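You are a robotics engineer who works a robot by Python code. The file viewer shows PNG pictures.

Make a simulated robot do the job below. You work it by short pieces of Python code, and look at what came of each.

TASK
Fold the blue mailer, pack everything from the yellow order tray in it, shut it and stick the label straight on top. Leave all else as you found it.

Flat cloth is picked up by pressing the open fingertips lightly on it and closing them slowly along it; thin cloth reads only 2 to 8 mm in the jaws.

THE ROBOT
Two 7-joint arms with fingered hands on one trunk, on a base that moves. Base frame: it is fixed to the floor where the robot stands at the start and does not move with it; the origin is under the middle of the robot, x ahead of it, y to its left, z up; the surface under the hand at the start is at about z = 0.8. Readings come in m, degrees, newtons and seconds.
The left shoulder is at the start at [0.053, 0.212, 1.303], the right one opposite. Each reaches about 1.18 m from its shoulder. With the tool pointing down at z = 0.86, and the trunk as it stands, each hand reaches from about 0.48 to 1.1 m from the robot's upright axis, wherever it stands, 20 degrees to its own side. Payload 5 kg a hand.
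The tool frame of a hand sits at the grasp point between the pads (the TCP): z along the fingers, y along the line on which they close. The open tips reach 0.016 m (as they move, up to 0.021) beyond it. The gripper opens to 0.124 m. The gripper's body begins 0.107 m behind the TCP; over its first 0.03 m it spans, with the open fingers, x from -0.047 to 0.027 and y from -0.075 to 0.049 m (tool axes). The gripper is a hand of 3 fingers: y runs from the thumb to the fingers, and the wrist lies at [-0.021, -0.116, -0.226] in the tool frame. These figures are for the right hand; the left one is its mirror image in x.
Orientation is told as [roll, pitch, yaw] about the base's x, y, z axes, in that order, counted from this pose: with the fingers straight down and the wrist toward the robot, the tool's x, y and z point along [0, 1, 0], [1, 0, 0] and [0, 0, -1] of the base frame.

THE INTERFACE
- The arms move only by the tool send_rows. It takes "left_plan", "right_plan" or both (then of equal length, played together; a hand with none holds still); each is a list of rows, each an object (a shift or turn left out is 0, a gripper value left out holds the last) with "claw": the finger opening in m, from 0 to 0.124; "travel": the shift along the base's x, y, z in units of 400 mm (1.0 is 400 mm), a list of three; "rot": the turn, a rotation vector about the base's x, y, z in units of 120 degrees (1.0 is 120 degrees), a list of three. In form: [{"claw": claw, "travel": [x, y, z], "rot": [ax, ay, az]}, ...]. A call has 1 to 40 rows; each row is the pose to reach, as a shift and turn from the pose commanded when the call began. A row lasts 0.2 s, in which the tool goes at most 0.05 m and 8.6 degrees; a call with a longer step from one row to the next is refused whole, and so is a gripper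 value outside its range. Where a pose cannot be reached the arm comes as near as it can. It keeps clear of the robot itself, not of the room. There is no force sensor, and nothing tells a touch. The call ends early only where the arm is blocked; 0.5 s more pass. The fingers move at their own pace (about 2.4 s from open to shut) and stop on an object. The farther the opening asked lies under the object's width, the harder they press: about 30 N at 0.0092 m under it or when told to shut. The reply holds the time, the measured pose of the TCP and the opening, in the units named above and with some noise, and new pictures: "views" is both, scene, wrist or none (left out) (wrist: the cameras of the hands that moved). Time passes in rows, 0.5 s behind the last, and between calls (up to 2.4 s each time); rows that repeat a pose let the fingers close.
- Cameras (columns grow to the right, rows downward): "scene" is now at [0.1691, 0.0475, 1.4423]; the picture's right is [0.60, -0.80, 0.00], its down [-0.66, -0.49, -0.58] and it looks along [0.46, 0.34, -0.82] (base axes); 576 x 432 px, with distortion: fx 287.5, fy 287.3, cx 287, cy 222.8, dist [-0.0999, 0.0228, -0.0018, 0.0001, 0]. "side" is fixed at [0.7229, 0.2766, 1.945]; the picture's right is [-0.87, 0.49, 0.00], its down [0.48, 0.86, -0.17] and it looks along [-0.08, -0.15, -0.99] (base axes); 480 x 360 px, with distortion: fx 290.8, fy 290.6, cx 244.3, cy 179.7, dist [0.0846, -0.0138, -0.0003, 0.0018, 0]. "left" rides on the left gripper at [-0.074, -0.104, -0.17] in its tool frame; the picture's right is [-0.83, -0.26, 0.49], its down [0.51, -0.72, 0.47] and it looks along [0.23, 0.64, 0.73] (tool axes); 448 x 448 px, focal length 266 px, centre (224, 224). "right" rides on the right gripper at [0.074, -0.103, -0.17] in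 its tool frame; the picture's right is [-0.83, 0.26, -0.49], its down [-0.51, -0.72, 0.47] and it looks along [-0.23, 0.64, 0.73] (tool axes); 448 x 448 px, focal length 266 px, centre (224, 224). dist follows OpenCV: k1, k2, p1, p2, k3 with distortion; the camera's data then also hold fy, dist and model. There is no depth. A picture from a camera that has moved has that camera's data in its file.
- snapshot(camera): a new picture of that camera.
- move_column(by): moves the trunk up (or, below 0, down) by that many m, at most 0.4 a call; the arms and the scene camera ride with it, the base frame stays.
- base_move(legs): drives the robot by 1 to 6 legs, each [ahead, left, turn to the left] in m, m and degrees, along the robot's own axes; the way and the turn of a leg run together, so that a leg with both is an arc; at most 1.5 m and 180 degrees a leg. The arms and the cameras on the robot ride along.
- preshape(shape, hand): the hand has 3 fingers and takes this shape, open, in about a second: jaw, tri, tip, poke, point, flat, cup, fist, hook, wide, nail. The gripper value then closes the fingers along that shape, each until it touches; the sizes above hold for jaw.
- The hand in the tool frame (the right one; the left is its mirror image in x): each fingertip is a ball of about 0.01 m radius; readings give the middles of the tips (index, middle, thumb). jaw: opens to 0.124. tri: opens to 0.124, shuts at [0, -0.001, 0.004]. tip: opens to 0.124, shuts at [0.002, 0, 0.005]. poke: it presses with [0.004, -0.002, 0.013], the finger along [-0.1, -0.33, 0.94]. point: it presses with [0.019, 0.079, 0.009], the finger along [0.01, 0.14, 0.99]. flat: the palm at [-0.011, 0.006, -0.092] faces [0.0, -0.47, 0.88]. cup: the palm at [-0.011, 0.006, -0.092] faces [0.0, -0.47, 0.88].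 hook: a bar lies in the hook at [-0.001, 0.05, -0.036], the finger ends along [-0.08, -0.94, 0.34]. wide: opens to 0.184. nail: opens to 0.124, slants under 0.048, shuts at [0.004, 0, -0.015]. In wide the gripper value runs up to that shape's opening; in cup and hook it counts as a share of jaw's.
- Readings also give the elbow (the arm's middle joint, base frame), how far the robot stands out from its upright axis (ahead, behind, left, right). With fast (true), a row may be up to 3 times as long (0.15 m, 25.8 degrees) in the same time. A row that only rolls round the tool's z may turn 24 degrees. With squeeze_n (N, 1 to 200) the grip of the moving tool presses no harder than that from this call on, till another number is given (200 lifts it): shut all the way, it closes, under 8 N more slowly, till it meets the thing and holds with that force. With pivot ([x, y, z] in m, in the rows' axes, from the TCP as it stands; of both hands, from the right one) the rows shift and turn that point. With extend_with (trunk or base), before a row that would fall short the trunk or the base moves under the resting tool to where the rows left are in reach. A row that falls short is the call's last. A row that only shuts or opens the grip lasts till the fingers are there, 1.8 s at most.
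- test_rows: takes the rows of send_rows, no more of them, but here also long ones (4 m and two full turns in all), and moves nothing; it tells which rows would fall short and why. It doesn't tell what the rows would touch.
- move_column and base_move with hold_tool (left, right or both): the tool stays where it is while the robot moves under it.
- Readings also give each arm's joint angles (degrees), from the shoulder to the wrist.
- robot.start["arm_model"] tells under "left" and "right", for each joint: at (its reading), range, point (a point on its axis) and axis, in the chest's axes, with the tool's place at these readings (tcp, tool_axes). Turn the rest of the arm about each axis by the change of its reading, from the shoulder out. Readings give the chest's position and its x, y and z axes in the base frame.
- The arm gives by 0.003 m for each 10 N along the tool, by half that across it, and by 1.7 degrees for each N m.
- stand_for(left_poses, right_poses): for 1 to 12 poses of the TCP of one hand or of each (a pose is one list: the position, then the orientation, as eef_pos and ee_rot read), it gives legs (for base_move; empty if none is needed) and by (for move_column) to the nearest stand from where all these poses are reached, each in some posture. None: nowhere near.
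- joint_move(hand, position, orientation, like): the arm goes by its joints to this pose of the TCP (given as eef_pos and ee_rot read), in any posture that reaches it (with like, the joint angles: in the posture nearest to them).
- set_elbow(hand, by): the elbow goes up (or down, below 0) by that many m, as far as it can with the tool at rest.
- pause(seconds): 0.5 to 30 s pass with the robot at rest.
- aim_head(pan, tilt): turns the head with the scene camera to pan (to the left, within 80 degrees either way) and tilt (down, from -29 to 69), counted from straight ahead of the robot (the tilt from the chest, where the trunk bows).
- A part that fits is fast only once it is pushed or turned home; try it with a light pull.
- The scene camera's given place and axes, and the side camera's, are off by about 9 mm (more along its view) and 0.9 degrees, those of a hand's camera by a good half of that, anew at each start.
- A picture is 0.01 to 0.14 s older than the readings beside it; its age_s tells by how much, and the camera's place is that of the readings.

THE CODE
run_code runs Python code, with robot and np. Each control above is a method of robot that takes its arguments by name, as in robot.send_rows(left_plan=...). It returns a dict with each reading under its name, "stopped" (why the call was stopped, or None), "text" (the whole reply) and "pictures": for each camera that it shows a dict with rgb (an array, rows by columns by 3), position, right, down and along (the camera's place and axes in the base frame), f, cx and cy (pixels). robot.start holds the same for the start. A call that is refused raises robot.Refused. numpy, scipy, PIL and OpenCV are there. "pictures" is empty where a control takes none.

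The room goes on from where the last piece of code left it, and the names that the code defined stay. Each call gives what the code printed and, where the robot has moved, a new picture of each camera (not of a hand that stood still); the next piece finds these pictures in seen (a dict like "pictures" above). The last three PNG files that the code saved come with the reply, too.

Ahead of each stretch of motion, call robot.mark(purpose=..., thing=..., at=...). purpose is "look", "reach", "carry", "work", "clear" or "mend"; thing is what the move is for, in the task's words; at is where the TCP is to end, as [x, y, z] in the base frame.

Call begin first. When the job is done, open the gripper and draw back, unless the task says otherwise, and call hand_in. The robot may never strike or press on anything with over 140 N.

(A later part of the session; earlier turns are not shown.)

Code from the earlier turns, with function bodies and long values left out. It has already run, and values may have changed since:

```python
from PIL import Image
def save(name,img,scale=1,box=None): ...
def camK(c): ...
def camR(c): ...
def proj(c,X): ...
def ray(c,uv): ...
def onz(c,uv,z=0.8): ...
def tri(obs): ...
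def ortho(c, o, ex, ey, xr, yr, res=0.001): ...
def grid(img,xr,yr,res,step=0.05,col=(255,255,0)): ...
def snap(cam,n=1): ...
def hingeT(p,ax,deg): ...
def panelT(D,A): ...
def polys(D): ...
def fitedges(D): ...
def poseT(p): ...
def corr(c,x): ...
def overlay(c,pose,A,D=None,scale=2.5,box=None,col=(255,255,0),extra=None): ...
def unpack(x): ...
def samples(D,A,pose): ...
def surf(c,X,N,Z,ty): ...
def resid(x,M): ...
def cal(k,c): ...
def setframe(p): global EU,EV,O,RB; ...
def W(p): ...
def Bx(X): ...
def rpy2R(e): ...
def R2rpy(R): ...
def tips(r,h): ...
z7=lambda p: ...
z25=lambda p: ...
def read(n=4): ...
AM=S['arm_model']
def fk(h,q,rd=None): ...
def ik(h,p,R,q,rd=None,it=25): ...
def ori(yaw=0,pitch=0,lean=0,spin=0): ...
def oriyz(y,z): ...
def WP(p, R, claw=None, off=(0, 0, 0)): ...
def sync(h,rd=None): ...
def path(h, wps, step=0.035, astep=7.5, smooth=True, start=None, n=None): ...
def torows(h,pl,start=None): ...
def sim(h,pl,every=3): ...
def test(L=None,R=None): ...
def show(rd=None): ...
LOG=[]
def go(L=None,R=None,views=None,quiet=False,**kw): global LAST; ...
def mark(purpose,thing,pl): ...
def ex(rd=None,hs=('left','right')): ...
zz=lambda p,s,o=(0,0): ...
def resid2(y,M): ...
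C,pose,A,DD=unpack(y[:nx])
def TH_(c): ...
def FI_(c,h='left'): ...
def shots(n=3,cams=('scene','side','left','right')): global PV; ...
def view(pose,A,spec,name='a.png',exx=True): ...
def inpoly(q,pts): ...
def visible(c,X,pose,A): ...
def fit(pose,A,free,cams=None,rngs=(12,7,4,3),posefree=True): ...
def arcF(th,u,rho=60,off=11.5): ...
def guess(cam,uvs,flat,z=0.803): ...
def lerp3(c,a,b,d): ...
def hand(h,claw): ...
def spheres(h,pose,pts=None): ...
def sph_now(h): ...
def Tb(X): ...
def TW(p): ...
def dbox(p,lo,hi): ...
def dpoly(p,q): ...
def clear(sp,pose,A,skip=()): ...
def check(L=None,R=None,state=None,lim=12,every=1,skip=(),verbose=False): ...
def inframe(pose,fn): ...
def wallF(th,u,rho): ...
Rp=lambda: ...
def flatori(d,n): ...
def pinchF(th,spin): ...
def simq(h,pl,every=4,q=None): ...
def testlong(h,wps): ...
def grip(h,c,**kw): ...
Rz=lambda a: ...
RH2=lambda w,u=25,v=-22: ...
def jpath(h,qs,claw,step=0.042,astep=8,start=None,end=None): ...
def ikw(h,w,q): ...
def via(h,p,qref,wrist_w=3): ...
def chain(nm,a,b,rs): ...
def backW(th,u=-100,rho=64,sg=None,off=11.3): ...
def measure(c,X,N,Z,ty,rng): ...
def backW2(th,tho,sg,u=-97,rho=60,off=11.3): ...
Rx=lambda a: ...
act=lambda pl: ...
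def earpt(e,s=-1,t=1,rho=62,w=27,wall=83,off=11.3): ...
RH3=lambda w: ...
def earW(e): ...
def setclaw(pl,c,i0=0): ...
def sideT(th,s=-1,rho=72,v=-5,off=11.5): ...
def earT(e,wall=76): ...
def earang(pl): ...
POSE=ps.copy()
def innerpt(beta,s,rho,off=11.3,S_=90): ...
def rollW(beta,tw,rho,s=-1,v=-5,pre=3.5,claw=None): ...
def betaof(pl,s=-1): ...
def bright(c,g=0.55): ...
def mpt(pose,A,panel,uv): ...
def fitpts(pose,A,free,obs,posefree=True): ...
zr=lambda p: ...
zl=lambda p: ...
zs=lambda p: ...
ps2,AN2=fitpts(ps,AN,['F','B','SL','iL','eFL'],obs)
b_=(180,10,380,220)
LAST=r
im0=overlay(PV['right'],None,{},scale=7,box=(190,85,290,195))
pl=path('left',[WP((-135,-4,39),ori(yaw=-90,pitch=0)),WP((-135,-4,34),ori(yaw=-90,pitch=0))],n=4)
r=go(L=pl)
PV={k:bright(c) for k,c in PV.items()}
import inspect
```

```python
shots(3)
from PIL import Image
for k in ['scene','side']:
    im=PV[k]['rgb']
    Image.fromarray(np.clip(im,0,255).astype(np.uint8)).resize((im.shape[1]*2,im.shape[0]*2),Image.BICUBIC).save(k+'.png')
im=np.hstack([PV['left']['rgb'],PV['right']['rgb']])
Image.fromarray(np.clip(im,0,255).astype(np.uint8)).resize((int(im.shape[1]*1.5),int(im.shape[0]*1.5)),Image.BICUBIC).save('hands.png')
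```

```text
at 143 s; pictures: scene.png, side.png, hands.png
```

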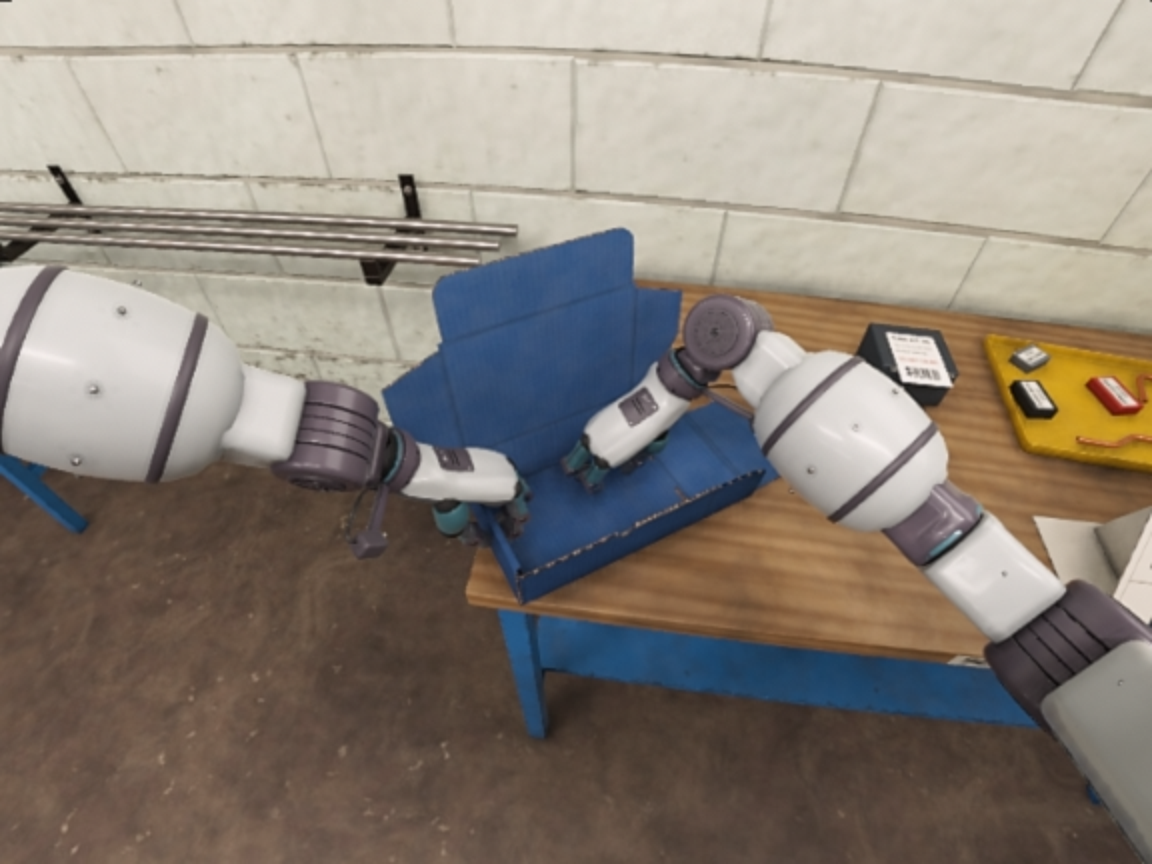

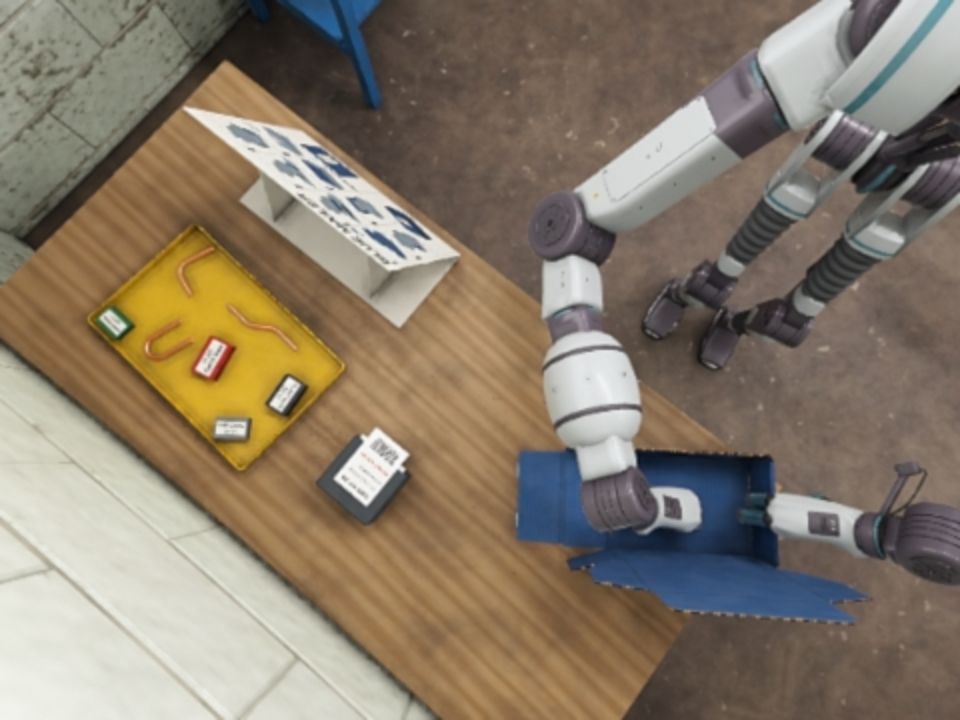

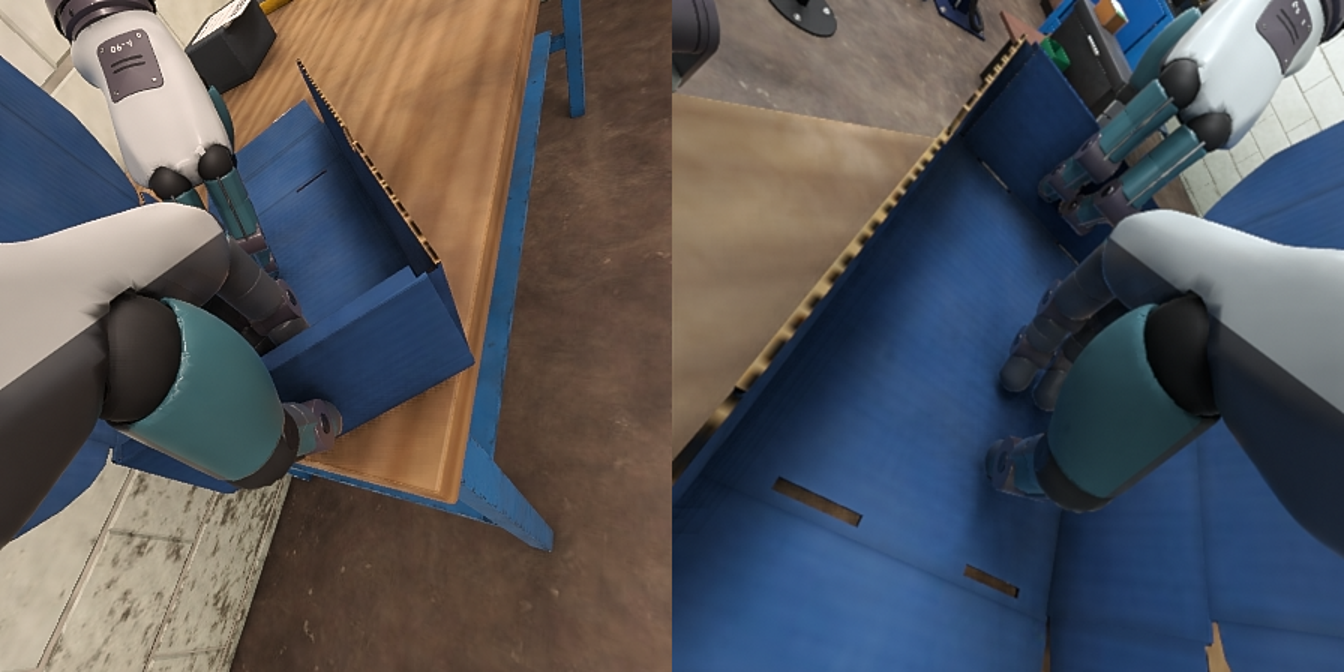

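```python
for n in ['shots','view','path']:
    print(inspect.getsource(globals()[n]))
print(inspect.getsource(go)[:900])
print(AM['left']['range'],AM['right']['range'])
show()
print(Tb(LAST['chest position']), LAST['text'])
```

```text
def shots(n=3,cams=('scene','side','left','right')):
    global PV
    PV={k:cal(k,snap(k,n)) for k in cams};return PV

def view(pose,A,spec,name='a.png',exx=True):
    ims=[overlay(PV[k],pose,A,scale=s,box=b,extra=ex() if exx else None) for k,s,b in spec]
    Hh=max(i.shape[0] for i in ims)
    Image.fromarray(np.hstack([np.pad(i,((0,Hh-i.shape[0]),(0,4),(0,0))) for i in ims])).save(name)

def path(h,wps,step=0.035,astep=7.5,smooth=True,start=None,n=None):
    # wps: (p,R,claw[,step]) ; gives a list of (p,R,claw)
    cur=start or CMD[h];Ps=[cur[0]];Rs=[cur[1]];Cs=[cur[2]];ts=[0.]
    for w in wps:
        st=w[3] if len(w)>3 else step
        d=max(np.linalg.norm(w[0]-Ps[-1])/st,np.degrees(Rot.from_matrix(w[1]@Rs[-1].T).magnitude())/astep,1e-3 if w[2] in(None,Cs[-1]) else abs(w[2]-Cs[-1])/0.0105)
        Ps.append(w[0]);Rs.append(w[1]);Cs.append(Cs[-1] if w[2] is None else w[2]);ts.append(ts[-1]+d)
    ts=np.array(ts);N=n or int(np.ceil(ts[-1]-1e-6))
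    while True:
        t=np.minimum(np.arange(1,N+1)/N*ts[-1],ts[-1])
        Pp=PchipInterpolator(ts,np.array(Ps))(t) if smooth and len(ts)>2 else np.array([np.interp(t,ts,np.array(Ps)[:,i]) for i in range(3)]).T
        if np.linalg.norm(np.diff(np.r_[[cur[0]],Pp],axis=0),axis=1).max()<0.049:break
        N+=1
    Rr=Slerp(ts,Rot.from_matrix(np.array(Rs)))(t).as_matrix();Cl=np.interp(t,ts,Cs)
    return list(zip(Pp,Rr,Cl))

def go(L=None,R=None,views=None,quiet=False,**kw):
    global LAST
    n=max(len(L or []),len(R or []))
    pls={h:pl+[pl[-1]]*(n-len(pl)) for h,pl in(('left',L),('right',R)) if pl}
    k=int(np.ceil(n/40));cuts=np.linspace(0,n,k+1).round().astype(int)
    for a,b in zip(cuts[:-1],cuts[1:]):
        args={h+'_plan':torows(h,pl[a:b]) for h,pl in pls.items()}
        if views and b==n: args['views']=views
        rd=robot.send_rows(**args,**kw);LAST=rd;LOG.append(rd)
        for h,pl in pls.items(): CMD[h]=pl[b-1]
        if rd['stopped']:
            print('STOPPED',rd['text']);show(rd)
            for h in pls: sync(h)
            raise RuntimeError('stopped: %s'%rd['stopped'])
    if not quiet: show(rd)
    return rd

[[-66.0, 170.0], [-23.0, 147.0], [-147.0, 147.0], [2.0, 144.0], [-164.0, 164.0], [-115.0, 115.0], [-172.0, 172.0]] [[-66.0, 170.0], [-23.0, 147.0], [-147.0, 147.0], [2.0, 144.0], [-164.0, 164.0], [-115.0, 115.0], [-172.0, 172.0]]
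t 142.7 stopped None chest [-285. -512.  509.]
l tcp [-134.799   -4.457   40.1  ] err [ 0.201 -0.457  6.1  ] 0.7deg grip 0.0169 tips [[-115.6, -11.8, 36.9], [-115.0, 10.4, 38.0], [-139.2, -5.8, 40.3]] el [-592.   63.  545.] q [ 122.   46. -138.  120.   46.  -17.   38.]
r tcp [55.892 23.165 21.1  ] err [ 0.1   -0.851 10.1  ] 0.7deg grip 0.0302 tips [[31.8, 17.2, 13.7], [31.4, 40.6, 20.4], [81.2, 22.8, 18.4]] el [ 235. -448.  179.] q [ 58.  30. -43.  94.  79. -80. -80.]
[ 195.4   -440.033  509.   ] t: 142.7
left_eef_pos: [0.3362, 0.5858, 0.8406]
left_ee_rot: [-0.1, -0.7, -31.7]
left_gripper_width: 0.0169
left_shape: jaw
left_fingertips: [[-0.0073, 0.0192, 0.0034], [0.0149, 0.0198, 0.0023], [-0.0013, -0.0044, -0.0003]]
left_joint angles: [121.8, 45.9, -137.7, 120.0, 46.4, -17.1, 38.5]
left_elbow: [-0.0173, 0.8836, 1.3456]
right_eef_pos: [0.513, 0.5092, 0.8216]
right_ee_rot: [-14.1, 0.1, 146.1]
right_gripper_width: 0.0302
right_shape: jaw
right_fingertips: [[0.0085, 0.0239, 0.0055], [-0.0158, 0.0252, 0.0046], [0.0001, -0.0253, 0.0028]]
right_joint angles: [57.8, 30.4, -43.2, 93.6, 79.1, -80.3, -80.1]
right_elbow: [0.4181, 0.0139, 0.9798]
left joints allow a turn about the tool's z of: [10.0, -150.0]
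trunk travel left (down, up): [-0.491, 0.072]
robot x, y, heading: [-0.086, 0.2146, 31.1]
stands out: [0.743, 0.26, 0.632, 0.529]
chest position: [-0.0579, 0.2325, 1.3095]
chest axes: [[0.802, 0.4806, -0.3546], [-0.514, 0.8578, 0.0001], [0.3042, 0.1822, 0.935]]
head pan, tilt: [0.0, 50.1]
at 143 s; pictures: none, as the robot has not moved
```

```python
def desc(R):
    M=RB.T@R
    return 'y%s z%s'%(M[:,1].round(2),M[:,2].round(2))
for i,rd in enumerate(LOG):
    if rd['t']>75:
        s='%d t%.0f '%(i,rd['t'])
        for h in('left','right'):
            R=rpy2R(rd[h+'_ee_rot'])
            s+='| %s %s %s c%.3f '%(h[0],Bx(rd[h+'_eef_pos']).round(),desc(R) if h=='left' else '',rd[h+'_gripper_width'])
            if h=='left': s+='tips %s q%s'%(Bx(tips(rd,h)).round().astype(int).tolist(),np.round(rd[h+'_joint angles']).astype(int))
        print(s)
```

```text
17 t78 | l [-276.  -36.   74.] y[ 0.89  0.37 -0.27] z[ 0.34 -0.93 -0.15] c0.000 tips [[-176, 38, 60], [-172, 37, 26], [-219, 41, 112]] q[ 22  45 -13  98 118 -80   8]| r [55. 22. 21.]  c0.030 
18 t80 | l [-139.  -78.   62.] y[ 0.61  0.76 -0.23] z[ 0.66 -0.65 -0.39] c0.119 tips [[-80, 30, 60], [-80, 33, 26], [-113, 7, 114]] q[ 15  42 -18 120  80 -47  37]| r [56. 23. 22.]  c0.030 
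19 t84 | l [-124.  -59.  159.] y[0.63 0.19 0.75] z[ 0.77 -0.04 -0.64] c0.119 tips [[-71, -51, 270], [-60, -19, 271], [-121, -93, 257]] q[ 10  32  -7 129  89 -39 -43]| r [56. 23. 22.]  c0.029 
20 t90 | l [-62. -56.  78.] y[0.72 0.03 0.69] z[ 0.64  0.34 -0.69] c0.048 tips [[-32, -61, 97], [-38, -40, 101], [-83, -57, 54]] q[  9  24 -18 127  52 -29 -46]| r [55. 24. 22.]  c0.030 
21 t91 | l [-66. -48.  73.] y[0.72 0.04 0.69] z[ 0.64  0.34 -0.69] c0.050 tips [[-35, -52, 92], [-41, -31, 96], [-86, -49, 50]] q[ 10  25 -18 126  54 -28 -46]| r [54. 24. 22.]  c0.030 
22 t94 | l [-143. -149.   80.] y[ 0.56 -0.    0.83] z[ 0.78  0.34 -0.53] c0.070 tips [[-112, -154, 112], [-118, -131, 118], [-166, -147, 39]] q[  6  54 -41 131  63  16 -48]| r [53. 24. 21.]  c0.032 
23 t99 | l [-139.  -36.   70.] y[0.56 0.07 0.83] z[ 0.82  0.1  -0.56] c0.091 tips [[-103, -40, 111], [-107, -17, 112], [-166, -39, 22]] q[ 40  64 -64 118  44  23   2]| r [53. 24. 21.]  c0.031 
24 t104 | l [-149.   -4.  145.] y[0. 0. 1.] z[ 1. -0. -0.] c0.119 tips [[-144, -11, 215], [-143, 13, 216], [-151, -3, 65]] q[ 43  56 -65 102  34  63  16]| r [55. 24. 22.]  c0.029 
25 t107 | l [-156.   -5.  103.] y[-0.22  0.    0.97] z[ 0.97 -0.    0.22] c0.062 tips [[-161, -13, 145], [-160, 11, 146], [-142, -6, 65]] q[ 41  47 -65  89  32  81  17]| r [55. 25. 22.]  c0.030 
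26 t110 | l [-108.   -5.   84.] y[ 0.88 -0.    0.48] z[ 0.48  0.01 -0.88] c0.065 tips [[-70, -13, 100], [-69, 10, 102], [-144, -5, 60]] q[  89   63 -104  121   24   -3   40]| r [55. 23. 21.]  c0.030 
27 t112 | l [-125.   -3.   75.] y[ 0.76 -0.    0.64] z[ 0.64 -0.   -0.76] c0.097 tips [[-78, -11, 108], [-77, 11, 108], [-167, -3, 34]] q[ 67  66 -84 117  21  10  34]| r [55. 24. 21.]  c0.030 
28 t114 | l [-113.   -5.   77.] y[ 0.95 -0.    0.32] z[ 0.32  0.   -0.95] c0.064 tips [[-66, -13, 89], [-61, 11, 91], [-137, -5, 67]] q[ 108   58 -122  121   29   -9   44]| r [55. 23. 21.]  c0.031 
29 t118 | l [-140.   -4.   69.] y[0.74 0.   0.67] z[ 0.67  0.   -0.74] c0.097 tips [[-94, -12, 105], [-92, 12, 106], [-184, -4, 25]] q[ 61  66 -78 116  18  13  35]| r [55. 24. 21.]  c0.030 
30 t119 | l [-134.   -5.   57.] y[0.92 0.   0.38] z[ 0.38  0.   -0.92] c0.081 tips [[-82, -13, 74], [-79, 10, 75], [-170, -6, 39]] q[ 100   62 -117  121   17   -4   49]| r [55. 23. 21.]  c0.030 
31 t133 | l [-132.   -5.   53.] y[0.98 0.   0.17] z[ 0.17  0.   -0.98] c0.063 tips [[-85, -13, 56], [-84, 11, 58], [-162, -5, 45]] q[ 118   52 -134  122   30  -12   49]| r [55. 24. 21.]  c0.030 
32 t138 | l [-123.   -4.   48.] y[1.   0.   0.07] z[ 0.07  0.   -1.  ] c0.043 tips [[-90, -13, 46], [-84, 11, 47], [-144, -5, 43]] q[ 123   46 -139  121   35  -15   50]| r [55. 24. 21.]  c0.030 
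33 t141 | l [-130.   -4.   41.] y[1. 0. 0.] z[ 0.  0. -1.] c0.023 tips [[-110, -11, 37], [-108, 11, 38], [-139, -5, 40]] q[ 124   43 -141  120   41  -15   46]| r [54. 24. 21.]  c0.030 
34 t143 | l [-135.   -4.   40.] y[ 1.   -0.    0.01] z[ 0.01 -0.   -1.  ] c0.017 tips [[-116, -12, 37], [-115, 10, 38], [-139, -6, 40]] q[ 122   46 -138  120   46  -17   38]| r [56. 23. 21.]  c0.030
at 143 s; pictures: none, as the robot has not moved
```

```python
pl=setclaw(path('left',[WP((-131,-4,47),ori(yaw=-90),0.05)],n=4),0.05)
mark('clear','left side wall of the blue mailer',pl)
go(L=pl)
shots(3)
ims=[bright(PV[k])['rgb'] if isinstance(bright(PV[k]),dict) else bright(PV[k]) for k in('left','right')]
im=np.hstack(ims)
Image.fromarray(np.clip(im,0,255).astype(np.uint8)).resize((int(im.shape[1]*1.8),int(im.shape[0]*1.8)),Image.BICUBIC).save('hands.png')
```

```text
t 144.7 stopped None chest [-284. -511.  509.]
l tcp [-129.683   -3.416   46.7  ] err [ 1.317  0.584 -0.3  ] 0.1deg grip 0.0539 tips [[-92.6, -13.0, 41.6], [-91.7, 12.5, 41.4], [-165.9, -2.8, 43.4]] el [-604.   63.  528.] q [ 120.   48. -134.  120.   53.  -20.   31.]
r tcp [56.265 23.512 21.2  ] err [ 0.473 -0.504 10.2  ] 0.8deg grip 0.0302 tips [[31.3, 17.2, 13.9], [31.7, 40.8, 20.6], [81.6, 23.2, 18.5]] el [ 237. -448.  177.] q [ 58.  30. -43.  94.  79. -80. -80.]
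at 145 s; pictures: scene, left, side, hands.png
```

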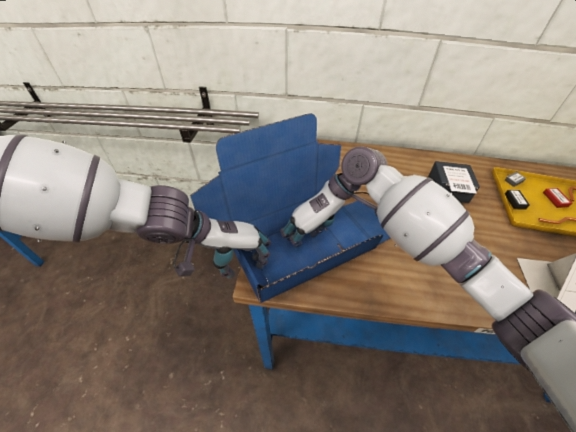

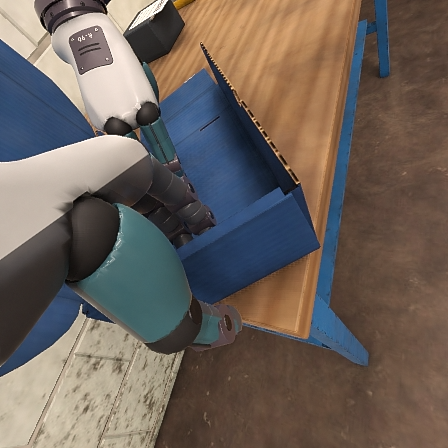

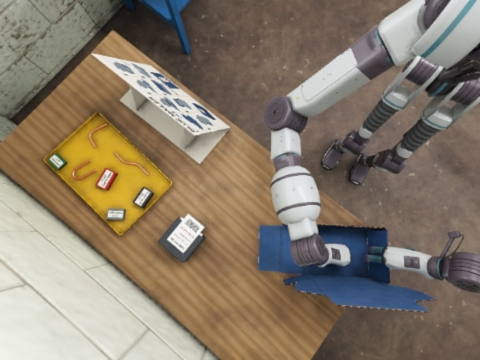

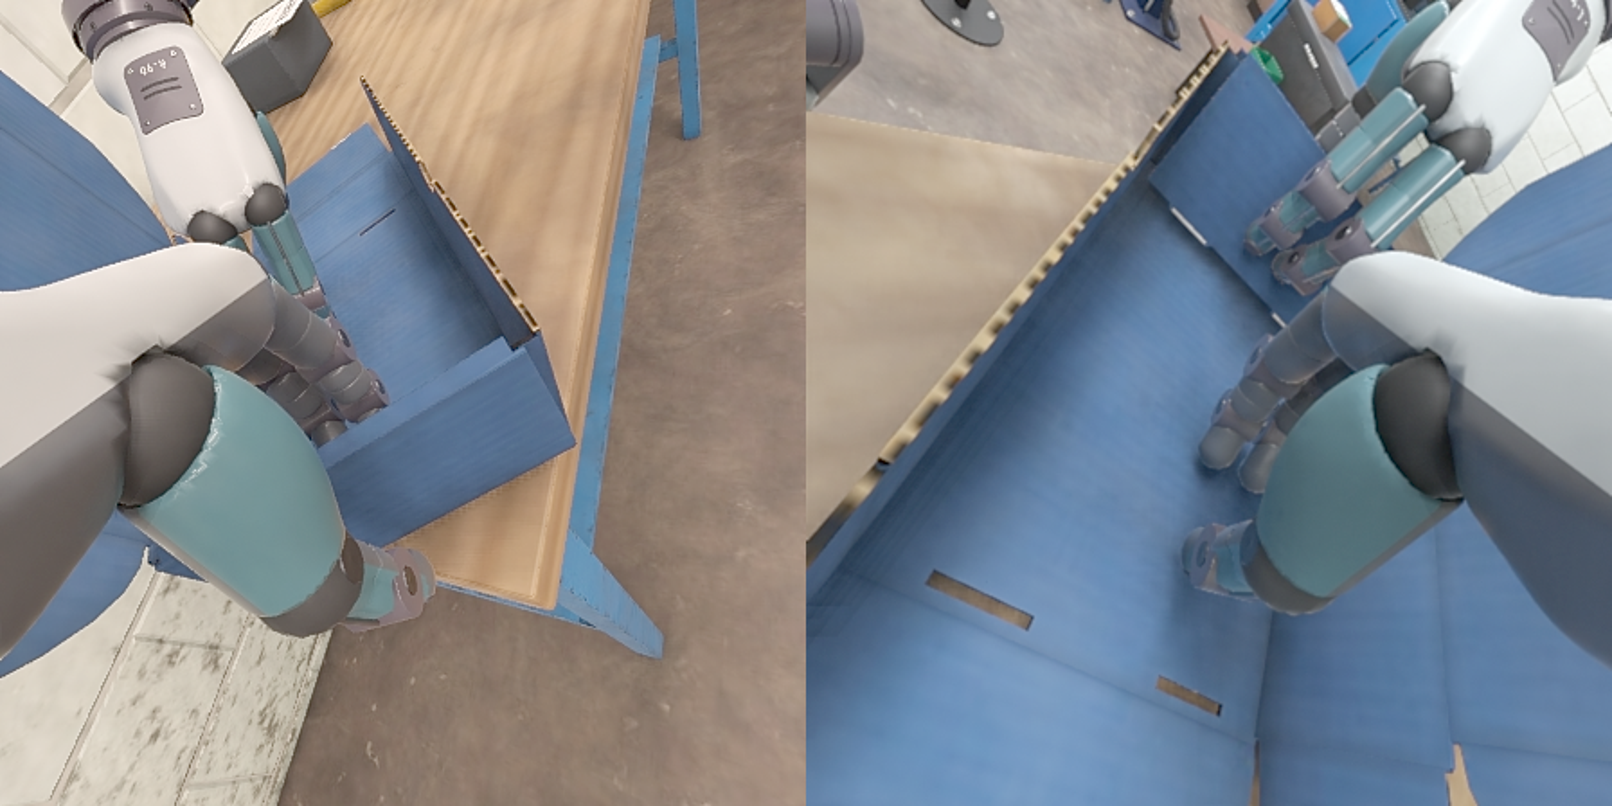

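```python
AL={'F':80,'eFL':90,'B':84,'lid':2,'eBL':90,'eBR':-17.6,'eFR':-2.8,'SL':90,'rL':90,'iL':90}
PB={k:bright(PV[k]) for k in PV}
print(type(PB['right']))
c=PB['right'] if isinstance(PB['right'],dict) else dict(PV['right'],rgb=PB['right'])
a=overlay(c,POSE,AL,scale=5,box=(170,10,330,200),extra=None)
b=np.array(Image.fromarray(np.clip(c['rgb'],0,255).astype(np.uint8)).crop((170,10,330,200)).resize((800,950),Image.LANCZOS))
Image.fromarray(np.hstack([a,b])).save('a.png')
```

```text
<class 'dict'>
at 145 s; pictures: a.png
```

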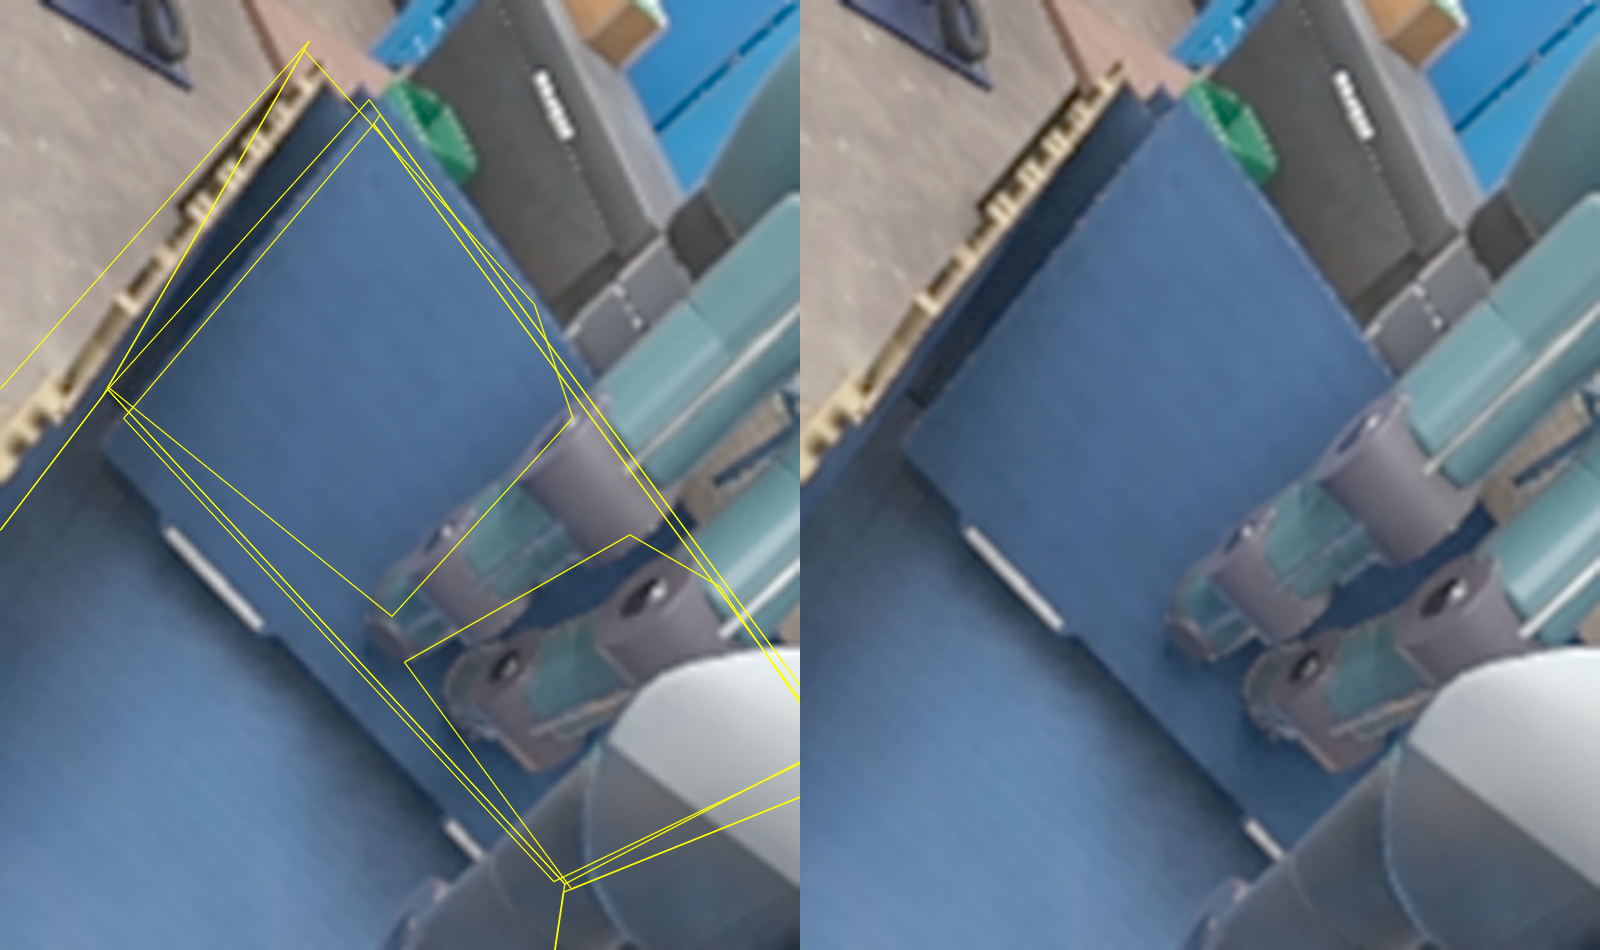

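```python
c=PB['right']
u3=DD['a']+DD['hs']+DD['rs']+DD['hi'];u2=u3-DD['hi']
P=lambda x,y:zz((x,y),5,(170,10))
print(P(903-800,452),P(1180-800,110))
for iL in (90,80,70,60,50):
  for SL in (90,85):
    A=dict(AL,iL=iL,SL=SL)
    f=lambda uv:((proj(c,mpt(POSE,A,'iL',uv))[0]+0.5-[170,10])*5).round()
    print(iL,SL,'bottom corner',f((-u3,-DD['bi1'])),'top',f((-u2,-DD['bi0'])),'tab',f((-u3,-62)),f((-u3,-32)),f((-u3,32)),Bx(mpt(POSE,A,'iL',(-u3,0))).round())
print(Bx(c['position']))
c2=PB['left']
a=overlay(c2,POSE,AL,scale=4,box=(130,150,340,340),extra=None)
b=np.array(Image.fromarray(np.clip(c2['rgb'],0,255).astype(np.uint8)).crop((130,150,340,340)).resize((840,760),Image.LANCZOS))
Image.fromarray(np.hstack([a,b])).save('a.png')
view(POSE,AL,[('scene',8,(200,200,300,310)),('side',9,(340,210,420,305))],'b.png')
```

```text
[190.2 100. ] [245.6  31.6]
90 90 bottom corner [124. 418.] top [374. 124.] tab [182. 481.] [272. 578.] [442. 762.] [-127.    0.    3.]
90 85 bottom corner [125. 417.] top [382. 112.] tab [184. 480.] [274. 577.] [444. 760.] [-127.   -0.    4.]
80 90 bottom corner [108. 442.] top [374. 124.] tab [168. 506.] [262. 605.] [438. 791.] [-113.    0.    4.]
80 85 bottom corner [113. 436.] top [382. 112.] tab [174. 501.] [267. 600.] [443. 787.] [-114.    0.    6.]
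70 90 bottom corner [ 98. 459.] top [374. 124.] tab [161. 525.] [258. 627.] [440. 817.] [-100.   -0.    8.]
70 85 bottom corner [107. 448.] top [382. 112.] tab [171. 515.] [268. 618.] [450. 810.] [-101.   -0.   11.]
60 90 bottom corner [ 95. 468.] top [374. 124.] tab [161. 537.] [263. 642.] [451. 839.] [-88.   0.  14.]
60 85 bottom corner [109. 453.] top [382. 112.] tab [175. 522.] [276. 629.] [465. 828.] [-89.  -0.  18.]
50 90 bottom corner [101. 468.] top [374. 124.] tab [170. 541.] [275. 650.] [470. 854.] [-76.  -0.  22.]
50 85 bottom corner [120. 447.] top [382. 112.] tab [189. 521.] [294. 632.] [488. 839.] [-78.   0.  26.]
[161.606 -97.798 169.298]
at 145 s; pictures: a.png, b.png
```

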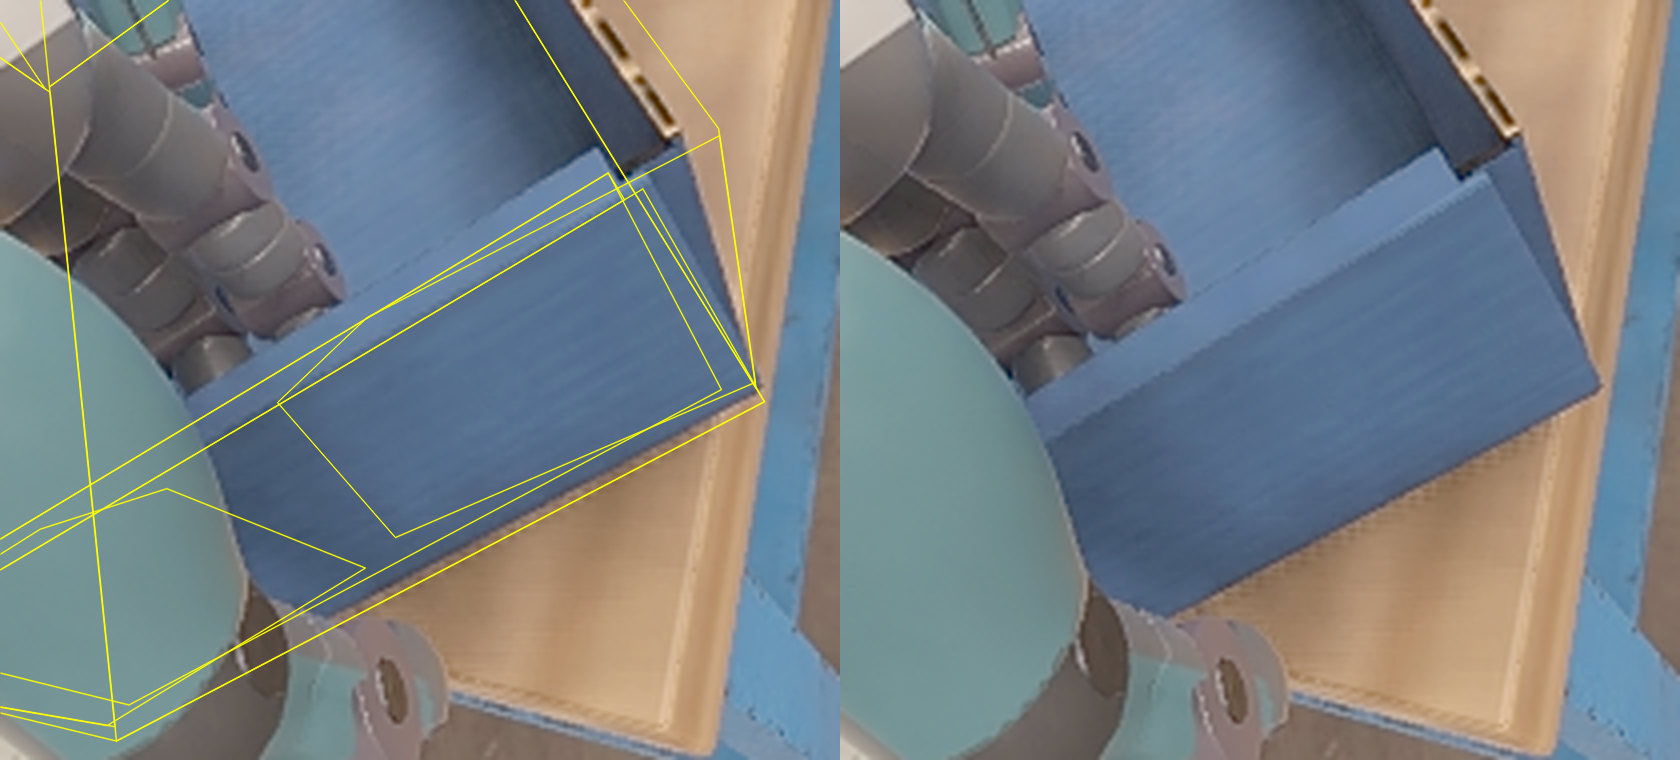

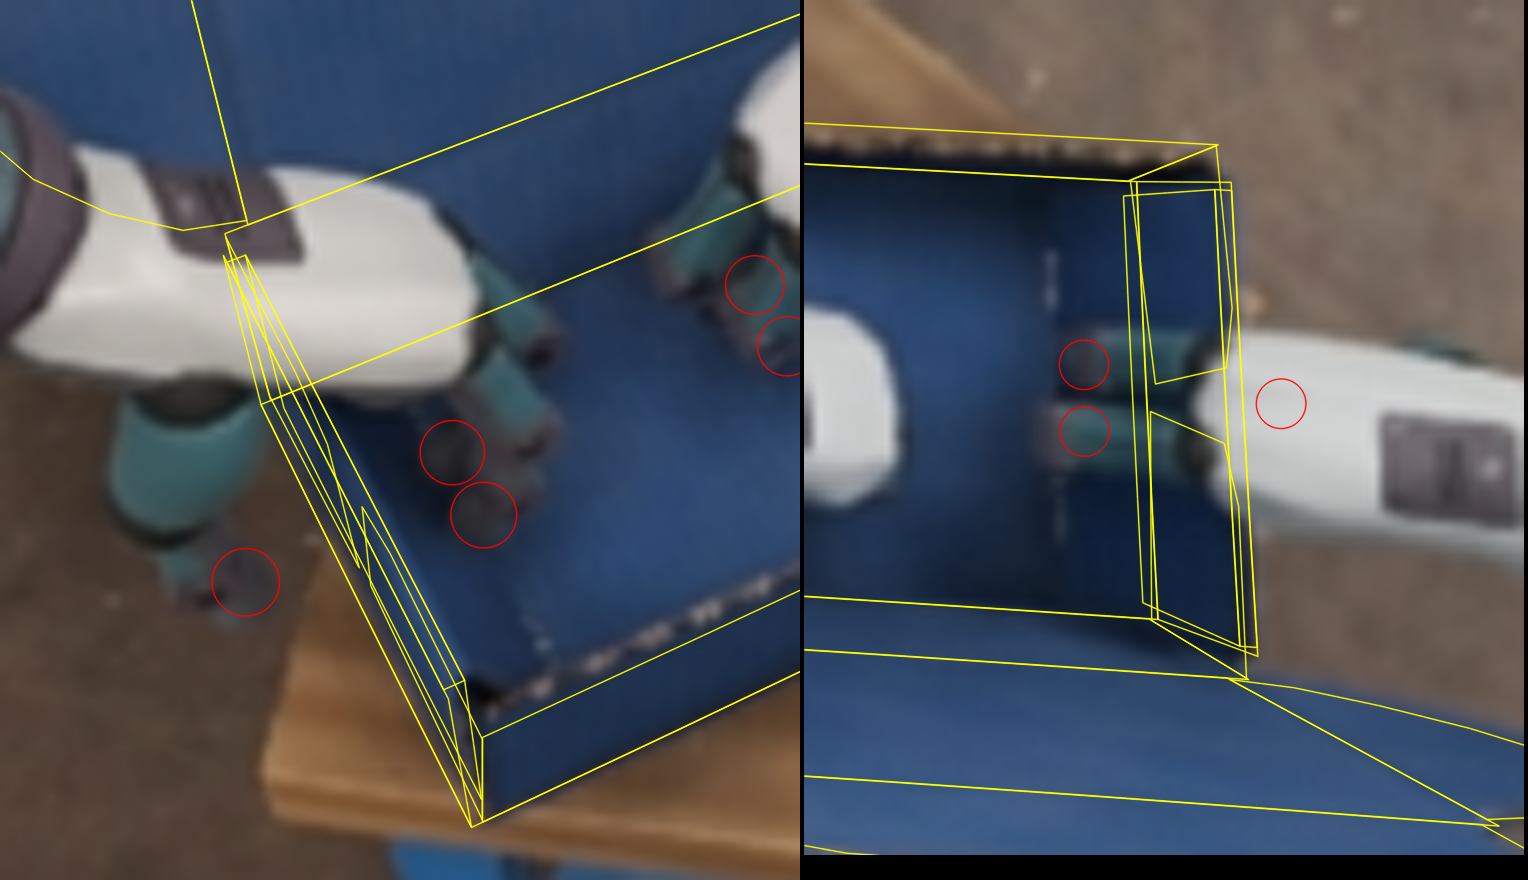

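```python
pl=setclaw(path('left',[WP((-126,6,40),ori(yaw=-90),0.0,(0,0,0))+(0.006,),WP((-128,15,32),ori(yaw=-90),0.0)+(0.006,)],n=8),0.0)
pl=pl+[pl[-1]]*6
test(L=pl);check(L=pl,state=(POSE,dict(AL,iL=65)),lim=5,every=4,skip=('tip',))
robot.mark(purpose='mend',thing='left inner wall of the blue mailer',at=[float(v) for v in pl[-1][0]])
go(L=pl,squeeze_n=14)
```

```text
every row is in reach
left fingertips at the last pose, as now bent (base frame): [[0.377, 0.572, 0.827], [0.392, 0.593, 0.828], [0.321, 0.618, 0.829]]
0  l:thip-SL 3 l:ixdip-iL -3 r:ixdip-base 3
4  l:thip-eBL 4 l:thip-SL -0 l:ixdip-iL -3 r:ixdip-base 3
8  l:thip-eBL 5 l:thip-SL 1 l:ixdip-iL -8 r:ixdip-base 3
12  l:thip-eBL 5 l:thip-SL 1 l:ixdip-iL -8 r:ixdip-base 3
13  l:thip-eBL 5 l:thip-SL 1 l:ixdip-iL -8 r:ixdip-base 3
t 148.3 stopped None chest [-285. -510.  509.]
l tcp [-132.422   15.691   29.4  ] err [-4.422  0.691 -2.6  ] 0.2deg grip 0.0237 tips [[-104.7, 8.2, 25.0], [-104.5, 30.7, 26.3], [-139.6, 14.6, 27.2]] el [-621.   58.  493.] q [ 112.   50. -126.  117.   61.  -23.   18.]
r tcp [55.276 23.02  22.7  ] err [-0.516 -0.996 11.7  ] 0.7deg grip 0.0308 tips [[30.8, 16.5, 16.7], [30.7, 40.3, 22.0], [80.6, 22.7, 20.0]] el [ 237. -447.  180.] q [ 58.  30. -43.  94.  79. -80. -80.]
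at 148 s; pictures: scene, left, side
```

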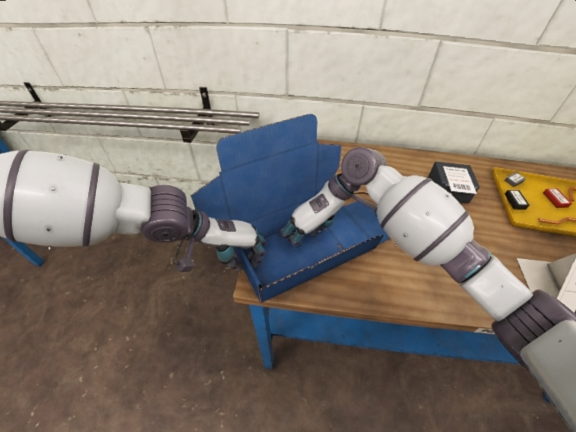

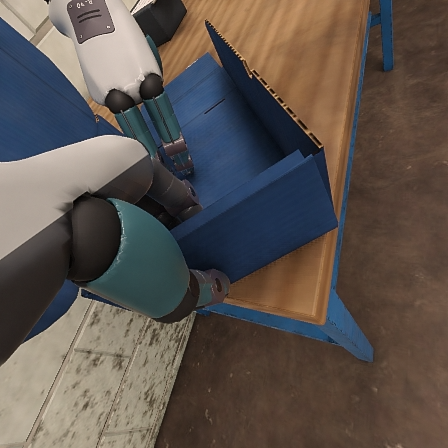

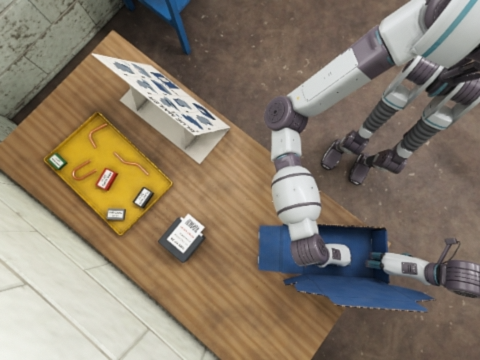

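```python
shots(3);PB={k:bright(PV[k]) for k in PV}
def pair(k,box,sc,A=None,pose=None,exx=True):
    c=PB[k];a=overlay(c,POSE if pose is None else pose,A or AL,scale=sc,box=box,extra=ex() if exx else None)
    b=np.array(Image.fromarray(np.clip(c['rgb'],0,255).astype(np.uint8)).crop(box).resize((a.shape[1],a.shape[0]),Image.LANCZOS))
    return np.hstack([a,b])
Image.fromarray(pair('right',(170,10,330,200),5)).save('a.png')
Image.fromarray(pair('left',(130,130,350,340),4)).save('b.png')
view(POSE,AL,[('scene',8,(200,200,300,310)),('side',9,(340,210,420,305))],'c.png')
```

```text
at 148 s; pictures: a.png, b.png, c.png
```

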